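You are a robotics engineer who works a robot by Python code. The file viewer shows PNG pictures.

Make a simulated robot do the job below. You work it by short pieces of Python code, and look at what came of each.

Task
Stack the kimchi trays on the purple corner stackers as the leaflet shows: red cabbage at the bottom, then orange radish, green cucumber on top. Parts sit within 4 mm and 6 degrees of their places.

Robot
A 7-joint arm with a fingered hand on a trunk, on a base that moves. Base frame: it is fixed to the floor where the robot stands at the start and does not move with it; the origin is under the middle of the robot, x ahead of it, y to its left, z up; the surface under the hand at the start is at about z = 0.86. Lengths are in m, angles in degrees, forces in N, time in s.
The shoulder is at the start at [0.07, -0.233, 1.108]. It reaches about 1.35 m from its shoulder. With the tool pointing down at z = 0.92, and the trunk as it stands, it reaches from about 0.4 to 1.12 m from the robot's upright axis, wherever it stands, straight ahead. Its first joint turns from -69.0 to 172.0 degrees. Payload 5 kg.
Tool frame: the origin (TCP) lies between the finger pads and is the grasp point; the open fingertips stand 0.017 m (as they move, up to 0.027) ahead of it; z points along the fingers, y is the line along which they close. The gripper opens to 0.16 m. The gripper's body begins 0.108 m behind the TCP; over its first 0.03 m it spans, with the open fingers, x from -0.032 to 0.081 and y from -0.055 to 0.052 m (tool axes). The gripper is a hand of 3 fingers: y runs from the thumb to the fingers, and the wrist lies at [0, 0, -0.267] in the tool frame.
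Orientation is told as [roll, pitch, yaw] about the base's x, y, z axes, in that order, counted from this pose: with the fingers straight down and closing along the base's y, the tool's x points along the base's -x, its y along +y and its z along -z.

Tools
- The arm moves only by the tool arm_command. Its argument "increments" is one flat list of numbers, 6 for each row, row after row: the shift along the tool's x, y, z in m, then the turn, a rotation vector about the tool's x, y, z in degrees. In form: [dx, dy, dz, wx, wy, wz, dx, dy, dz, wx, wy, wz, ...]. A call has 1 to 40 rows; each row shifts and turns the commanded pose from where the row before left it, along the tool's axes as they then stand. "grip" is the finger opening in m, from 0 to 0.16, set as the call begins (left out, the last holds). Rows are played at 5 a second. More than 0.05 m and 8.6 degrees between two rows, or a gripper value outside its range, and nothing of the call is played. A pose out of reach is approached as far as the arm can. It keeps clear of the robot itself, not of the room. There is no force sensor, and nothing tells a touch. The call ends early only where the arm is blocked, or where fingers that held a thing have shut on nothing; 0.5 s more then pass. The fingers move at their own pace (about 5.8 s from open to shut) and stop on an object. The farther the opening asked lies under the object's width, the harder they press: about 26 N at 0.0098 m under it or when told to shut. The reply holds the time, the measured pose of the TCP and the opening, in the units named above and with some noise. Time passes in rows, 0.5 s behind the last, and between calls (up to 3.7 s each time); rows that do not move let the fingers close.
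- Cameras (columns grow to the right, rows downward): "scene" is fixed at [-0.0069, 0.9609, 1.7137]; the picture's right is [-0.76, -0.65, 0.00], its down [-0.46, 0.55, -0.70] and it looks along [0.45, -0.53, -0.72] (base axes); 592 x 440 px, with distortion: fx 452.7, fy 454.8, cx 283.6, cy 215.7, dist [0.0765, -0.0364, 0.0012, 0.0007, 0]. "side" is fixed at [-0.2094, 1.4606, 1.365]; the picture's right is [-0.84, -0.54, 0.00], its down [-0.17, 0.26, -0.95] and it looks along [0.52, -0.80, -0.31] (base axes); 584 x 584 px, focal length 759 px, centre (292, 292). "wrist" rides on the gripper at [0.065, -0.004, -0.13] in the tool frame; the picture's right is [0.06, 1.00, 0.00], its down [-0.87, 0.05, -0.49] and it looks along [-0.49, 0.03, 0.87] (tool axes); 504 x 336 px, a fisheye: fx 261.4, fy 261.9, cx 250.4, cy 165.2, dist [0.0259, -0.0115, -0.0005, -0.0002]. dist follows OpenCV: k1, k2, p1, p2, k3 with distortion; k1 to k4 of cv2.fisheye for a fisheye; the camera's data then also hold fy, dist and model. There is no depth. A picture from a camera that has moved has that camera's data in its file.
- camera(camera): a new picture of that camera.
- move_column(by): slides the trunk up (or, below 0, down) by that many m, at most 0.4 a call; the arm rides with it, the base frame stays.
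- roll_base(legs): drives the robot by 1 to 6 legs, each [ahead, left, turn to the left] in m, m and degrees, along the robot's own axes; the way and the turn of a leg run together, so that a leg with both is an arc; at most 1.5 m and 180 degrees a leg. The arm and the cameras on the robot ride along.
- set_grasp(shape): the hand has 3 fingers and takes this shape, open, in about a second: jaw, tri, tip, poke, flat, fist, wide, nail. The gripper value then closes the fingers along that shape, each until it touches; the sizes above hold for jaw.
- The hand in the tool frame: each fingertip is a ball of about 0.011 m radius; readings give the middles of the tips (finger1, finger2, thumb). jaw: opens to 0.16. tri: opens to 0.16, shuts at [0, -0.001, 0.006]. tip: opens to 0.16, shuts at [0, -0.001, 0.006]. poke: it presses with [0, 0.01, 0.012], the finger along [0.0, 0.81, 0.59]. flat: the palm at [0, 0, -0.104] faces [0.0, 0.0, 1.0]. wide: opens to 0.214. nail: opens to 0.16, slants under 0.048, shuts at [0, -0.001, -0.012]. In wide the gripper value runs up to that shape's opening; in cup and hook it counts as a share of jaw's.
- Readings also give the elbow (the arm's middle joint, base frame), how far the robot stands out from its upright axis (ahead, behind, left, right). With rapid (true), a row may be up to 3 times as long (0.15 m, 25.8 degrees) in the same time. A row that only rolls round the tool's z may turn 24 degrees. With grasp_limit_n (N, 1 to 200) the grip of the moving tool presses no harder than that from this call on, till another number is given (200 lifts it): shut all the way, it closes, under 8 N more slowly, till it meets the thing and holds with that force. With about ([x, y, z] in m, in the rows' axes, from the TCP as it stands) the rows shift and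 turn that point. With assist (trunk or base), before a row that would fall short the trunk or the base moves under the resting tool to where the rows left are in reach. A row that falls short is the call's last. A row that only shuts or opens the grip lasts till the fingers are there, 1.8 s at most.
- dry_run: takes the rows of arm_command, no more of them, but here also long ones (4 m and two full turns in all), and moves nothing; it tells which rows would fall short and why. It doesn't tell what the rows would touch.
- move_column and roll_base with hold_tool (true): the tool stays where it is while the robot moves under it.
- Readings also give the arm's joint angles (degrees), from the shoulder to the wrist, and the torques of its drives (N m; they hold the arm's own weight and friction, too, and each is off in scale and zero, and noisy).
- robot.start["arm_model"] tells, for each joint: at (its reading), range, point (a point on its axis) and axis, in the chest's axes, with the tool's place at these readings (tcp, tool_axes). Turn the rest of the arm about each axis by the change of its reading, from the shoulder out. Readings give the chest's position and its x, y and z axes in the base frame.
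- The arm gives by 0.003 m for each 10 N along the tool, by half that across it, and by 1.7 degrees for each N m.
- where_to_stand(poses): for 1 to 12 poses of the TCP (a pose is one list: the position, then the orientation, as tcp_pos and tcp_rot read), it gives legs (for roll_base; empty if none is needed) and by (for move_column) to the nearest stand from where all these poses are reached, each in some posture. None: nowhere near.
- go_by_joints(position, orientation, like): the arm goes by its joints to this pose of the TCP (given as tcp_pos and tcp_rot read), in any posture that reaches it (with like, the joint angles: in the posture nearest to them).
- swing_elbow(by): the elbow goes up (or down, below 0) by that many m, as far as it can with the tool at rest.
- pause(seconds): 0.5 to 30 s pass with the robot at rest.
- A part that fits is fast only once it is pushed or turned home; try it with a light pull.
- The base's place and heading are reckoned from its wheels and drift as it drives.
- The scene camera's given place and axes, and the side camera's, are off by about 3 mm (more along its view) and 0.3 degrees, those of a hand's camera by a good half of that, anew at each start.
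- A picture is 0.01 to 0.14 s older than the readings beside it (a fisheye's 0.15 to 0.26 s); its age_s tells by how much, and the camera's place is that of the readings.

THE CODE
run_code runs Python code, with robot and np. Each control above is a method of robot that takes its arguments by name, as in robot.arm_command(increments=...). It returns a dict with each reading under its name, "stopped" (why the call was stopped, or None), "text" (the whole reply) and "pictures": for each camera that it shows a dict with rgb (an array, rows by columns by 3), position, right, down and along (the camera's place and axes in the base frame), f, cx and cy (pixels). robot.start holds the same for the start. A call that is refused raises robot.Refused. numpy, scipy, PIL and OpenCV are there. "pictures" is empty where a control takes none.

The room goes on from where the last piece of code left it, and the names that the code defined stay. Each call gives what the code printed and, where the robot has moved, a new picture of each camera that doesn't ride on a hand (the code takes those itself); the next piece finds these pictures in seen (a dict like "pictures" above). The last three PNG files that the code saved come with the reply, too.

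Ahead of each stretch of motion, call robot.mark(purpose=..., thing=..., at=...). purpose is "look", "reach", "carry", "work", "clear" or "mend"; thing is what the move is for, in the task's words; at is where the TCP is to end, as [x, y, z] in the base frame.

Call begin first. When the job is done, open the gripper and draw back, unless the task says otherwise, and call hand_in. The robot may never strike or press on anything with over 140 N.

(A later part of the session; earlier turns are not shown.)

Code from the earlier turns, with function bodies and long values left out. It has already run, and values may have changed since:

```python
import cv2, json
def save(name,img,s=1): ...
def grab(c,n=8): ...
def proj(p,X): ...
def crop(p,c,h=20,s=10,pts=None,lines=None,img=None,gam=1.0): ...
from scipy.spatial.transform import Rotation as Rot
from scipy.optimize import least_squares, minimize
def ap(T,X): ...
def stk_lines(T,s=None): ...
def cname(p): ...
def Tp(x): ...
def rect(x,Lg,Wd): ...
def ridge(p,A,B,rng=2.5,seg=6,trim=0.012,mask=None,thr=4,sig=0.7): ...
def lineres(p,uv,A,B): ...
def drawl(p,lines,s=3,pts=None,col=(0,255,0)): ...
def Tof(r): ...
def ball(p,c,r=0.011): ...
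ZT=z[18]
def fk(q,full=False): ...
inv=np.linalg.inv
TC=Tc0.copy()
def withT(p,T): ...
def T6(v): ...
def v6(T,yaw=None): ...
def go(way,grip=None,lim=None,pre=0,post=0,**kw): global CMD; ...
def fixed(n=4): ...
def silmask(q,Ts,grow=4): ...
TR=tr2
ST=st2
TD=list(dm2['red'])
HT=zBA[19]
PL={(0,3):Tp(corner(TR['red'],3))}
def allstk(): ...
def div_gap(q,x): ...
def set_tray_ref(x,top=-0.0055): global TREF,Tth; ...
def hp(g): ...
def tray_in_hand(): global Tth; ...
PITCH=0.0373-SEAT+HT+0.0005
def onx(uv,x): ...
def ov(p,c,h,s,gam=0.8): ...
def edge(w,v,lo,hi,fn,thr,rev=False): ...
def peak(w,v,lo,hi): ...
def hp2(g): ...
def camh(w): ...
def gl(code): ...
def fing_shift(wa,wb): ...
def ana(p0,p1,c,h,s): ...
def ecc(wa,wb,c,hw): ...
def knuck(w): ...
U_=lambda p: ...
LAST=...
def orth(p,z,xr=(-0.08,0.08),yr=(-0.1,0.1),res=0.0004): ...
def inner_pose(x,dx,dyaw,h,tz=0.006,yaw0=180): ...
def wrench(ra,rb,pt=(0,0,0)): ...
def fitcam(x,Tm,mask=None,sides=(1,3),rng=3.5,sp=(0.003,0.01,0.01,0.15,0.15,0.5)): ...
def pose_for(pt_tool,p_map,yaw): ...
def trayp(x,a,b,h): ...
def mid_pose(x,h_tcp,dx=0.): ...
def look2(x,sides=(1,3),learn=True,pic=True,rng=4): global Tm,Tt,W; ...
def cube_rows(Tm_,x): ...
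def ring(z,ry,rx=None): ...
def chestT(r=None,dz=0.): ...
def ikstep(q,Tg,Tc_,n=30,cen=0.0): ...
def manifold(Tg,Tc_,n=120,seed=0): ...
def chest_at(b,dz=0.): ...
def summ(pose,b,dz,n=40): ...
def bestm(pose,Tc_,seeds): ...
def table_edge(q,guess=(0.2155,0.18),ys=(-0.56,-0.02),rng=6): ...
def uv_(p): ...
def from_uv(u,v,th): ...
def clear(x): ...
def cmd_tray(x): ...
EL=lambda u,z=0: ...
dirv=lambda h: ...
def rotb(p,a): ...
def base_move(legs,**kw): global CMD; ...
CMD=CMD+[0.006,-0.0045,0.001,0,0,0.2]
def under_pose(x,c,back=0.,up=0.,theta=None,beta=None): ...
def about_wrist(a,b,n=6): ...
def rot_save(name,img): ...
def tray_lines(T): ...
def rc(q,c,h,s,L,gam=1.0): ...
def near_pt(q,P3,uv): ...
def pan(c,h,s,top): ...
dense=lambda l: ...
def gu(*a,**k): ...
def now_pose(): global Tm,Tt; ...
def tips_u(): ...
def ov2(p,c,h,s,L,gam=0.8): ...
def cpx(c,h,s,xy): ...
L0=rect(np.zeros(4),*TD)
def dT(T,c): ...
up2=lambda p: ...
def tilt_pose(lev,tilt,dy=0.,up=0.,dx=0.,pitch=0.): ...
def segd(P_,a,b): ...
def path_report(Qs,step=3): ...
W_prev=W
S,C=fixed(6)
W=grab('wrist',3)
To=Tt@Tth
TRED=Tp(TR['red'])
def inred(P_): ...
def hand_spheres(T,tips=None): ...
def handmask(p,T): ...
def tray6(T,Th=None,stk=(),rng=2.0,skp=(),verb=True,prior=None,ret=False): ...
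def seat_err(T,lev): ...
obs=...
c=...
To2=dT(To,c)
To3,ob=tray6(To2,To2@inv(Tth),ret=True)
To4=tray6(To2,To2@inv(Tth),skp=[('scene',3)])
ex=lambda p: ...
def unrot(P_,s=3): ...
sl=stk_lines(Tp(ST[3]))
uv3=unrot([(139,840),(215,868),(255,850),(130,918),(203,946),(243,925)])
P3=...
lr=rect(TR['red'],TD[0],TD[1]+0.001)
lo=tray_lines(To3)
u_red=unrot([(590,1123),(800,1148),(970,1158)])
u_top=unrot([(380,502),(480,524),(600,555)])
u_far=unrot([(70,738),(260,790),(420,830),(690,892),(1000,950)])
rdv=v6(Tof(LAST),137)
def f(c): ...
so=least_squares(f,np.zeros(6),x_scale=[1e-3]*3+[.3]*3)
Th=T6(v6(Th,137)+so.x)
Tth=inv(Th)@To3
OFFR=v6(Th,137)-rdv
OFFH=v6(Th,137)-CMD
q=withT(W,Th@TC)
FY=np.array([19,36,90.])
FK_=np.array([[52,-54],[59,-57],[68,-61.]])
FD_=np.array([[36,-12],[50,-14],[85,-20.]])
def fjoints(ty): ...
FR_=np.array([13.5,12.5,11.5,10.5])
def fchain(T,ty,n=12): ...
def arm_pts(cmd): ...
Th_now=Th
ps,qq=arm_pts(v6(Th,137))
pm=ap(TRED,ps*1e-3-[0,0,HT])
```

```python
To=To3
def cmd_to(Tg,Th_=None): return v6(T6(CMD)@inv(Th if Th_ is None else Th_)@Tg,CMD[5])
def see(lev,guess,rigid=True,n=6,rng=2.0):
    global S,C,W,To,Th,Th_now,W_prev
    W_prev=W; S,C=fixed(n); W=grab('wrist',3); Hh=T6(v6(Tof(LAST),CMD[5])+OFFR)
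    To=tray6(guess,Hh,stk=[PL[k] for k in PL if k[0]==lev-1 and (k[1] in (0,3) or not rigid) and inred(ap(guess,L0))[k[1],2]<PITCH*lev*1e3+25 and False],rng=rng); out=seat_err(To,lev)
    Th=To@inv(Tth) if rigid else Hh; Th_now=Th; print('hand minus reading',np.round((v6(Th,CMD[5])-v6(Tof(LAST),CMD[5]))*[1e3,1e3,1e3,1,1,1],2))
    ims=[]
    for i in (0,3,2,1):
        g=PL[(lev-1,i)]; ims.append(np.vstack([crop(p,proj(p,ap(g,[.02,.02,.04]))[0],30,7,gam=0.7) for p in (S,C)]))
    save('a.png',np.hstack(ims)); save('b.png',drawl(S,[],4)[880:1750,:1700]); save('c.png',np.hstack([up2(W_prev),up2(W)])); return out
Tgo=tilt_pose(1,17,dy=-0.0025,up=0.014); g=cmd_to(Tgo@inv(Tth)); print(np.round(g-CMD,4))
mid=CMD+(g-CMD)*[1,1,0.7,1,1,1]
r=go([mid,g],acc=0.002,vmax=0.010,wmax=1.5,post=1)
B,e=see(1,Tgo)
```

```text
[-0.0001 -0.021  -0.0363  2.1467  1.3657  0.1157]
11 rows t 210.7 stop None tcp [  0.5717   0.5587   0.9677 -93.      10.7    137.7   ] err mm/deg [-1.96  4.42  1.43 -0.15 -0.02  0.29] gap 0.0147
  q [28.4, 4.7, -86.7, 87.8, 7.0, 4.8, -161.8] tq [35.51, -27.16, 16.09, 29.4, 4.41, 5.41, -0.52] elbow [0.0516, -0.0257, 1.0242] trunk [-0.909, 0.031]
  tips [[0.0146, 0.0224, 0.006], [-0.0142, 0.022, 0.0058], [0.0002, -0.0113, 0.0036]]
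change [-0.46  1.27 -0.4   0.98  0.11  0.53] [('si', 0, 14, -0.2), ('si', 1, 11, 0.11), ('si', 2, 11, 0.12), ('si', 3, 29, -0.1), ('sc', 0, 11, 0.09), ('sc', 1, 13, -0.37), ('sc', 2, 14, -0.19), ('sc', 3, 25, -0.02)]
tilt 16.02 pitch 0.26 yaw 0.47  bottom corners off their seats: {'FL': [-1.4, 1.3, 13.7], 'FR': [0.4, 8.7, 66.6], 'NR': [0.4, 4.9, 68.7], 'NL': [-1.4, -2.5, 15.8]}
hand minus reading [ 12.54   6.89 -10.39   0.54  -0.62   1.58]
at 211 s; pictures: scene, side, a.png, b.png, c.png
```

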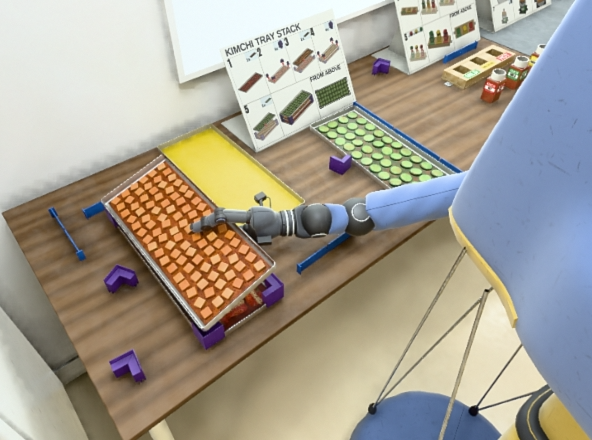

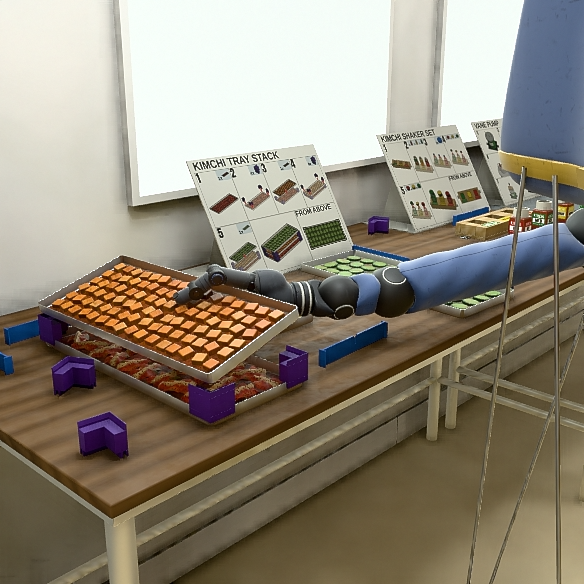

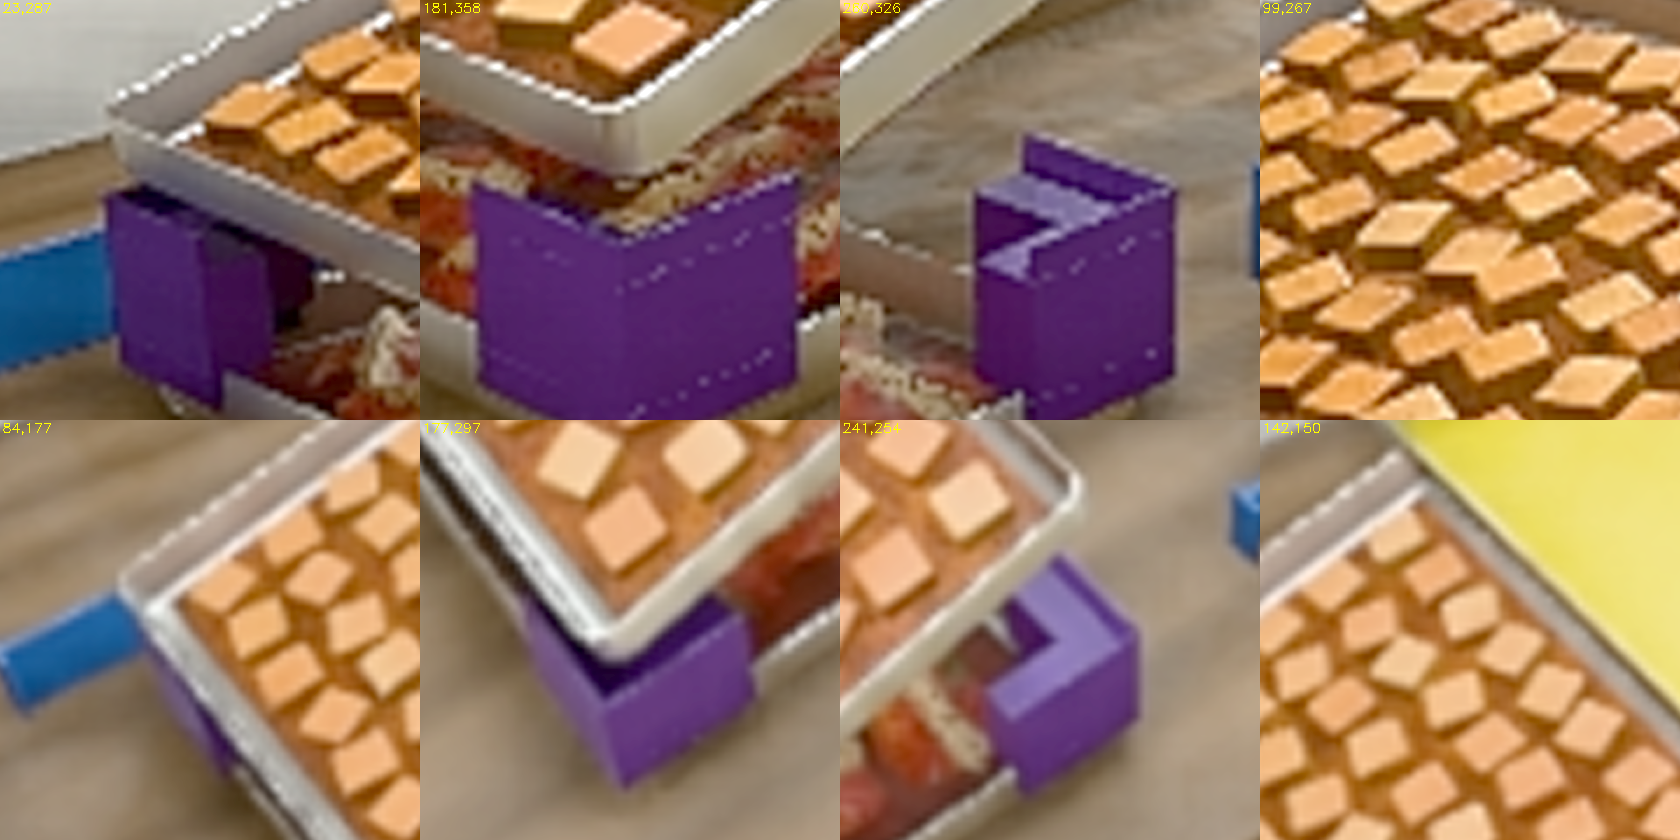

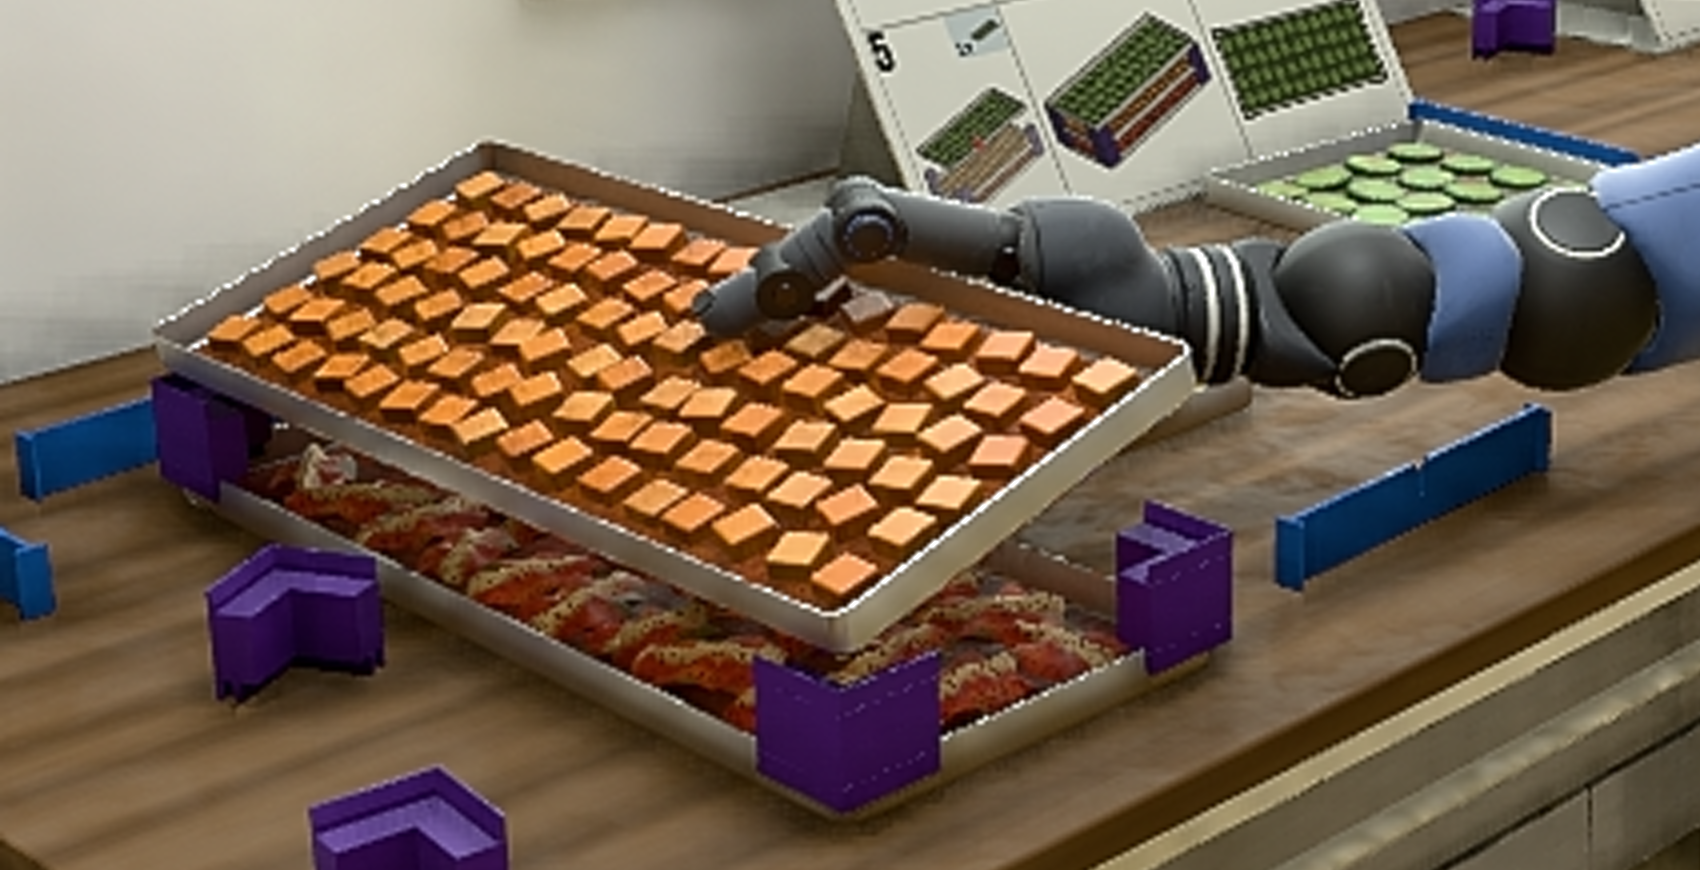

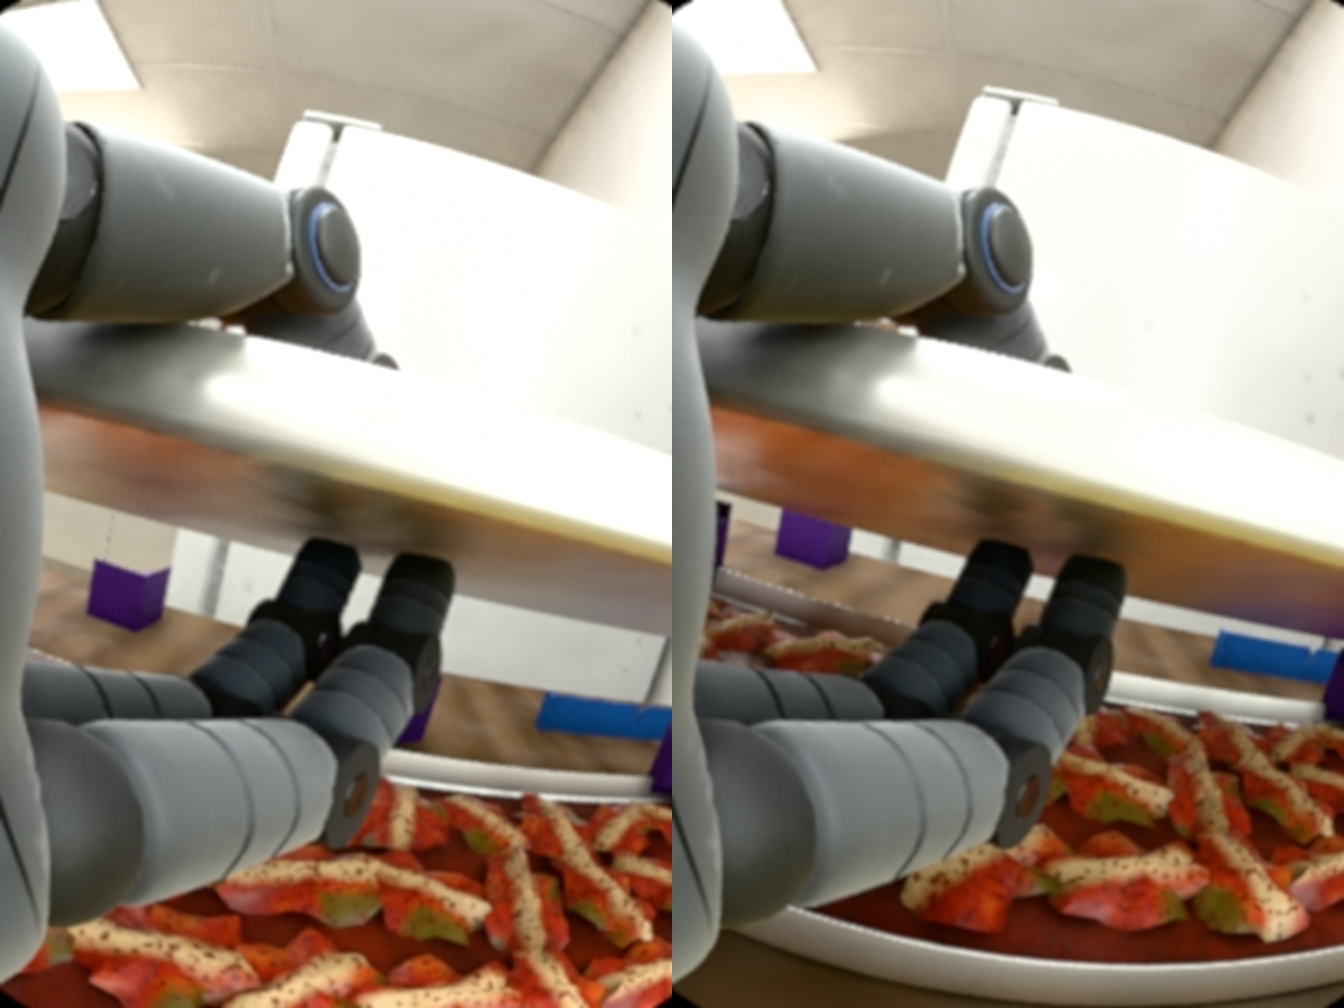

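```python
Tgo=tilt_pose(1,17,dy=-0.003,up=0.0095); g=cmd_to(Tgo@inv(Tth)); print(np.round(g-CMD,4))
r=go([g],acc=0.002,vmax=0.004,wmax=0.6,post=2)
B,e=see(1,Tgo)
```

```text
[-0.     -0.0014 -0.0034  0.7231  0.7155 -0.3455]
6 rows t 212.0 stop None tcp [  0.5702   0.5573   0.9643 -92.4     11.4    137.3   ] err mm/deg [-3.42  4.41  1.41 -0.28 -0.03  0.23] gap 0.0148
  q [28.4, 4.8, -87.0, 88.0, 7.2, 3.9, -162.6] tq [34.51, -28.08, 17.36, 28.47, 4.23, 5.25, -0.4] elbow [0.0517, -0.0259, 1.0246] trunk [-0.909, 0.031]
  tips [[0.0146, 0.0224, 0.006], [-0.0142, 0.022, 0.0058], [0.0002, -0.0113, 0.0036]]
change [-1.15  0.2  -0.   -0.03 -0.    0.1 ] [('si', 0, 14, -0.14), ('si', 1, 11, 0.0), ('si', 2, 11, 0.1), ('si', 3, 29, -0.1), ('sc', 0, 11, 0.09), ('sc', 1, 9, -0.58), ('sc', 2, 14, -0.1), ('sc', 3, 25, 0.0)]
tilt 17.03 pitch 0.03 yaw 0.10  bottom corners off their seats: {'FL': [-1.3, -2.4, 9.3], 'FR': [-1.0, 6.0, 65.4], 'NR': [-1.0, 5.2, 65.7], 'NL': [-1.3, -3.2, 9.5]}
hand minus reading [ 12.94   7.26 -10.4    0.71  -0.61   1.75]
at 212 s; pictures: scene, side, a.png, b.png, c.png
```

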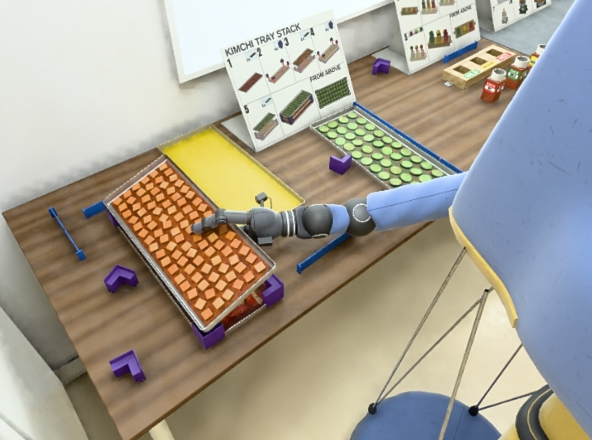

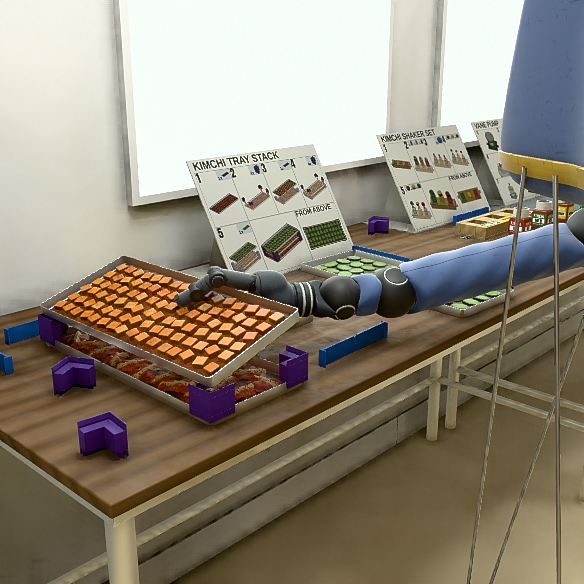

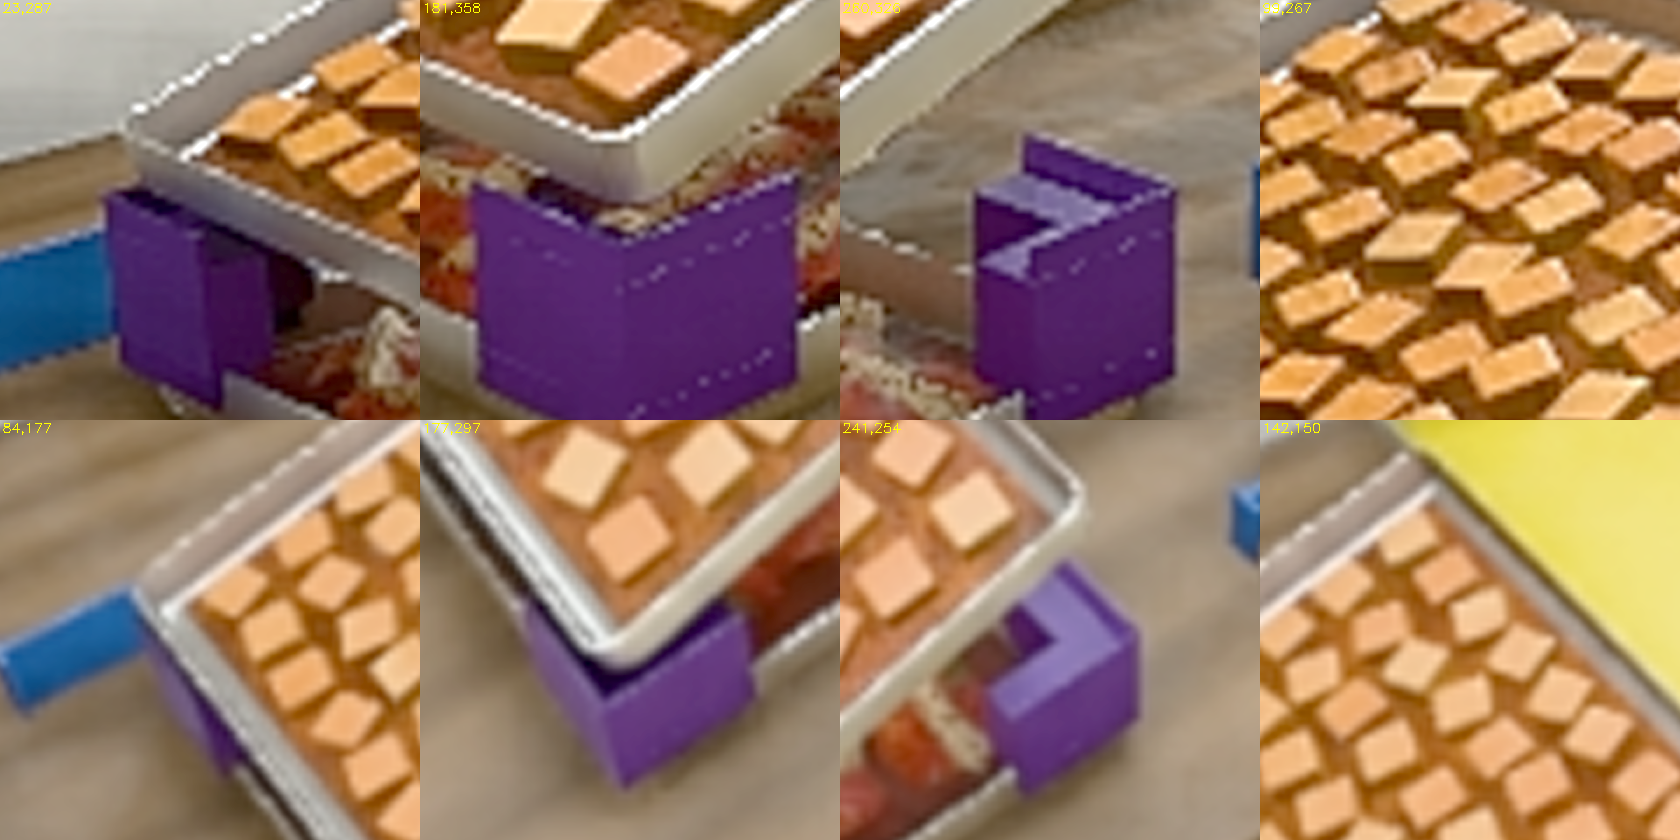

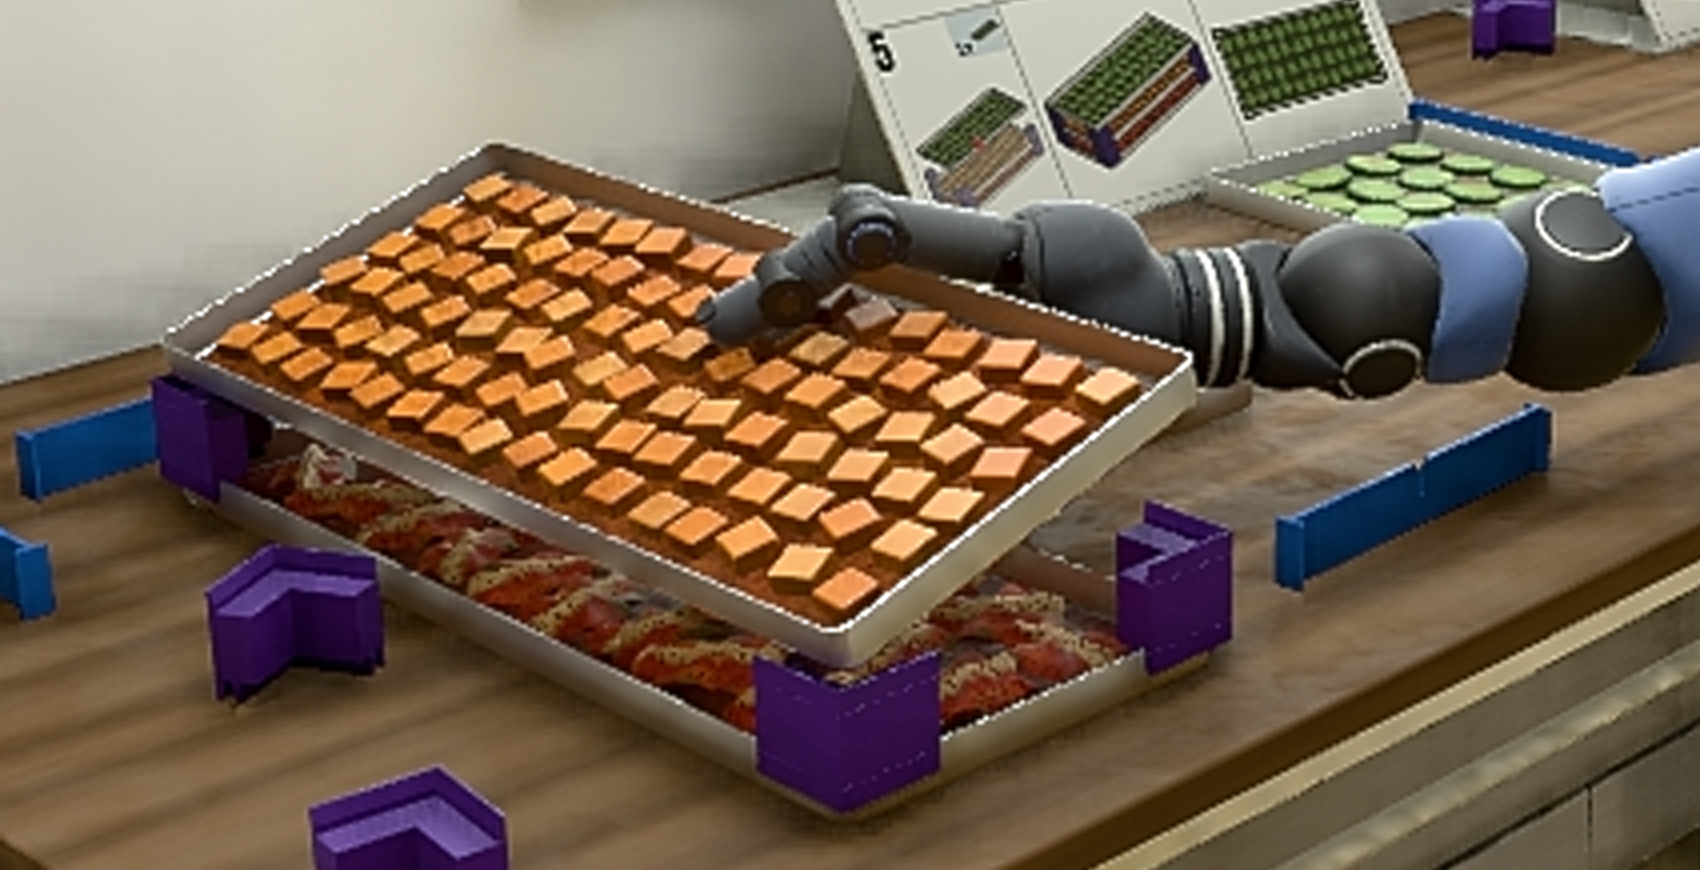

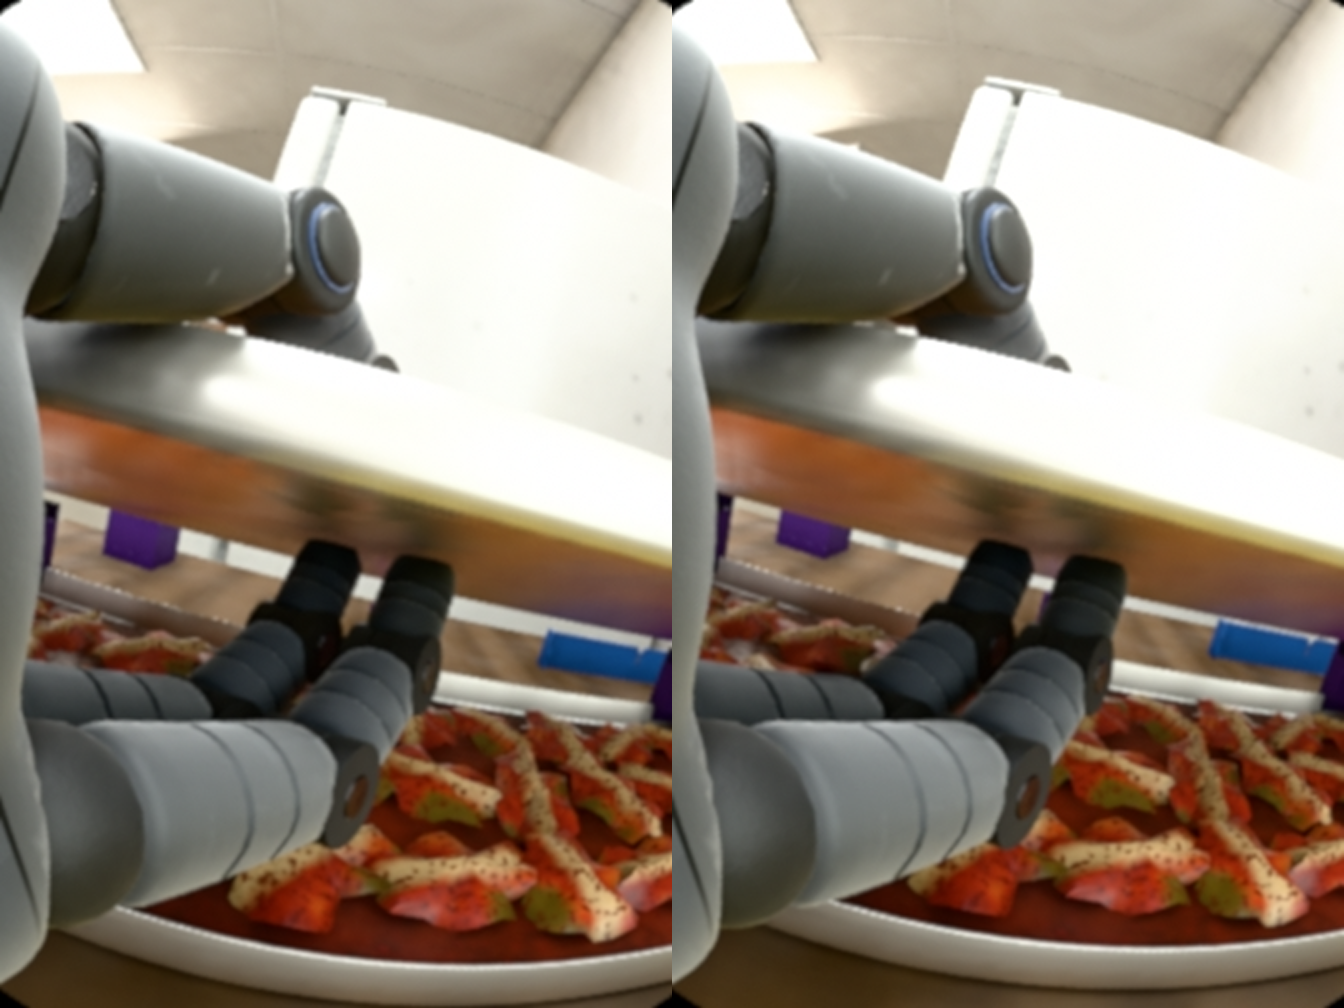

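```python
S_ref,C_ref=S,C; REF_C=LAST
Tgo=tilt_pose(1,17,dy=-0.003,up=0.0045); g=cmd_to(Tgo@inv(Tth)); print(np.round(g-CMD,4))
r=go([g],acc=0.002,vmax=0.003,wmax=0.6,post=1)
B,e=see(1,Tgo); print(wrench(REF_C,r))
```

```text
[ 0.0011 -0.0004 -0.005  -0.0436  0.0079 -0.1082]
4 rows t 213.3 stop None tcp [  0.5715   0.5564   0.9597 -92.4     11.6    136.8   ] err mm/deg [-3.23  3.89  1.77 -0.23  0.16 -0.16] gap 0.0148
  q [28.2, 4.6, -87.0, 87.4, 7.7, 4.1, -162.9] tq [34.65, -28.22, 16.86, 28.95, 4.46, 5.5, -0.51] elbow [0.0519, -0.0258, 1.0192] trunk [-0.909, 0.031]
  tips [[0.0146, 0.0224, 0.006], [-0.0142, 0.022, 0.0058], [0.0002, -0.0113, 0.0036]]
change [ 1.49 -0.17  0.81 -0.07 -0.13 -0.29] [('si', 0, 14, -0.14), ('si', 1, 11, 0.08), ('si', 2, 11, 0.11), ('si', 3, 29, -0.1), ('sc', 0, 11, 0.1), ('sc', 1, 13, -0.57), ('sc', 2, 14, -0.11), ('sc', 3, 25, -0.01)]
tilt 17.07 pitch -0.21 yaw -0.24  bottom corners off their seats: {'FL': [2.0, -3.9, 6.1], 'FR': [1.0, 4.5, 62.3], 'NR': [1.1, 6.4, 60.7], 'NL': [2.0, -2.0, 4.4]}
hand minus reading [ 14.08   7.75 -10.01   0.63  -0.58   1.89]
(array([ 1.3, -0.2, -0.1]), array([-0.18,  0.3 ,  0.42]))
at 213 s; pictures: scene, side, a.png, b.png, c.png
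```

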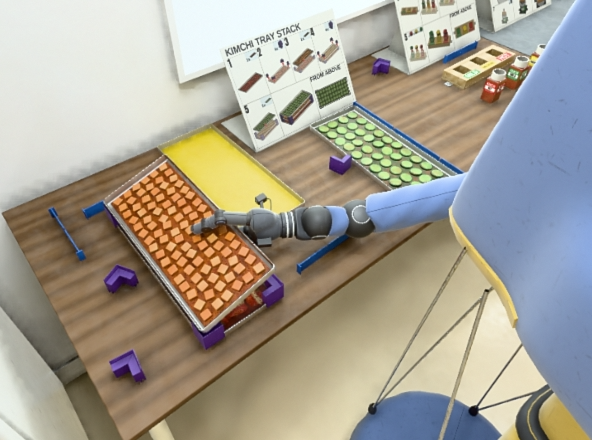

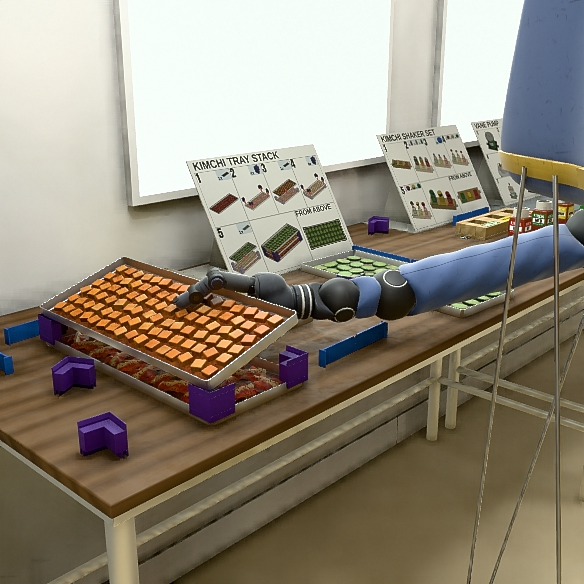

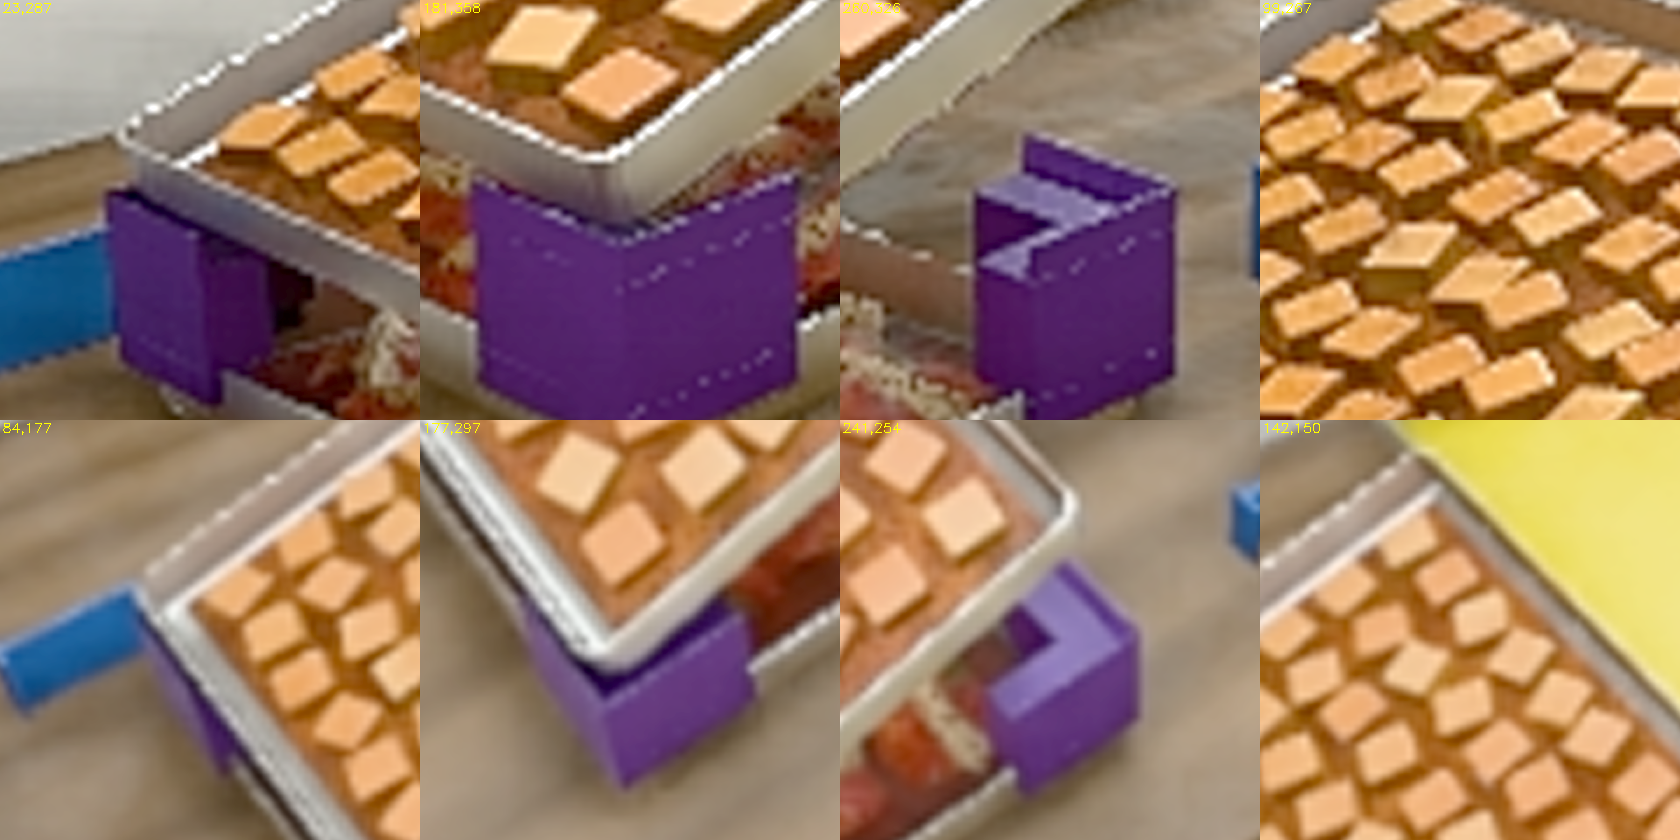

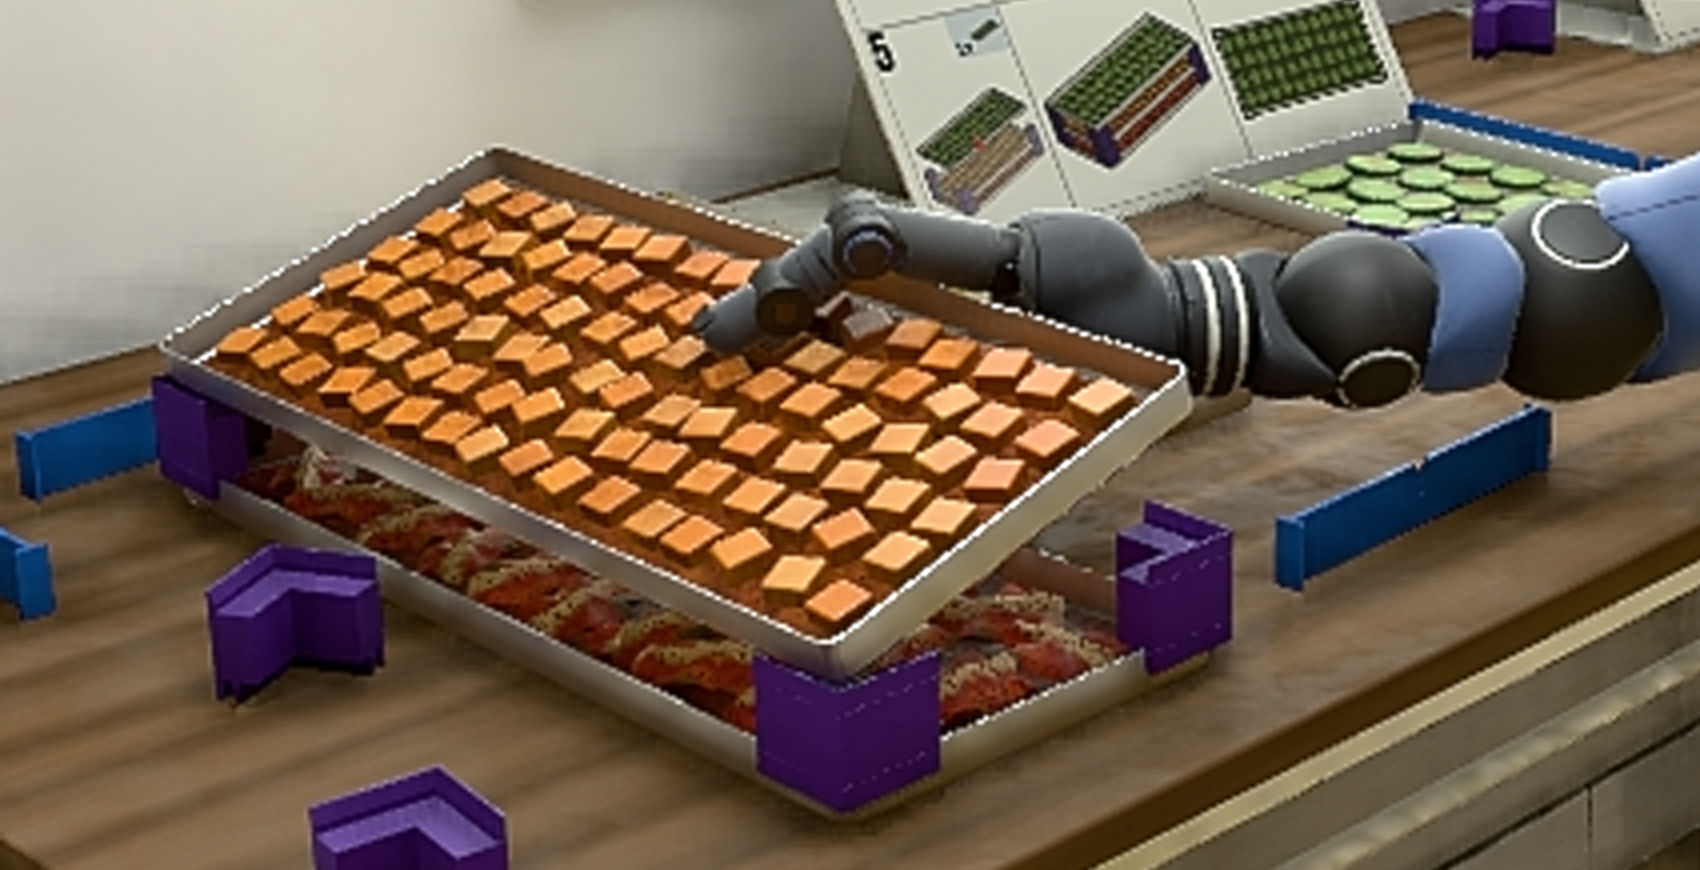

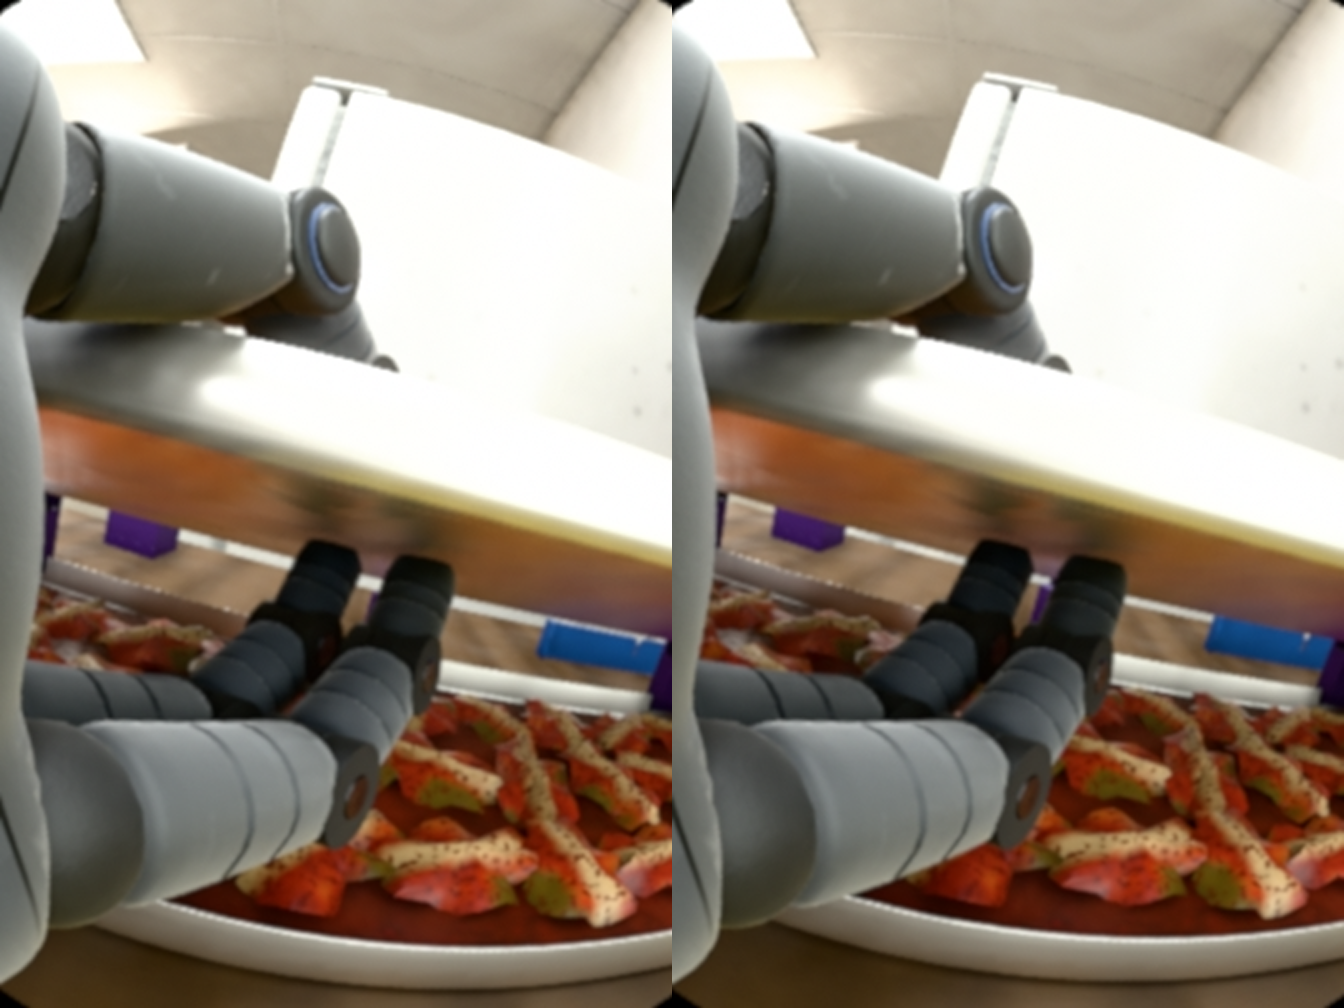

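```python
Tgo=tilt_pose(1,17,dy=-0.003,up=-0.0005,dx=0.0005); g=cmd_to(Tgo@inv(Tth)); g[3:]=CMD[3:]+0.5*(g[3:]-CMD[3:]); print(np.round(g-CMD,4))
mid=CMD+(g-CMD)*[1,1,0.3,1,1,1]
r=go([mid,g],acc=0.0015,vmax=0.002,wmax=0.6,post=1,blend=0.001)
B,e=see(1,Tgo); print(wrench(REF_C,r))
def stk_diff(lev,ids=(0,3,2)):
    ims=[]
    for i in ids:
        g=PL[(lev-1,i)]; c_=proj(S,ap(g,[.02,.02,.025]))[0]; ims.append(np.vstack([crop(p,c_,27,9,gam=0.6,lines=stk_lines(g)[:2]+stk_lines(g)[3:6]) for p in (S_ref,S)]))
    save('a.png',np.hstack(ims))
stk_diff(1)
```

```text
[-0.0008 -0.     -0.0058  0.0223 -0.1074  0.1227]
6 rows t 214.9 stop None tcp [  0.5704   0.5564   0.955  -92.1     11.2    137.4   ] err mm/deg [-3.5   3.89  2.83  0.04 -0.13  0.32] gap 0.0148
  q [28.2, 4.7, -87.1, 87.1, 7.3, 4.5, -162.5] tq [35.83, -25.58, 15.98, 29.25, 4.27, 5.25, -0.51] elbow [0.0522, -0.0271, 1.0246] trunk [-0.909, 0.031]
  tips [[0.0146, 0.0224, 0.006], [-0.0142, 0.022, 0.0058], [0.0002, -0.0113, 0.0036]]
change [-0.69 -0.32  0.25  0.34 -0.1   0.19] [('si', 0, 14, -0.1), ('si', 1, 11, 0.09), ('si', 2, 12, 0.14), ('si', 3, 29, -0.09), ('sc', 0, 11, 0.09), ('sc', 1, 9, -0.57), ('sc', 2, 14, -0.1), ('sc', 3, 25, 0.01)]
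tilt 16.66 pitch -0.04 yaw 0.22  bottom corners off their seats: {'FL': [-0.5, -2.1, 0.5], 'FR': [0.2, 6.0, 55.5], 'NR': [0.2, 4.2, 55.1], 'NL': [-0.5, -3.8, 0.2]}
hand minus reading [ 13.65   7.49 -10.93   0.05  -0.53   1.69]
(array([ 5.2,  3.4, -1.8]), array([ 0.46, -0.27,  0.42]))
at 215 s; pictures: scene, side, b.png, c.png, a.png
```

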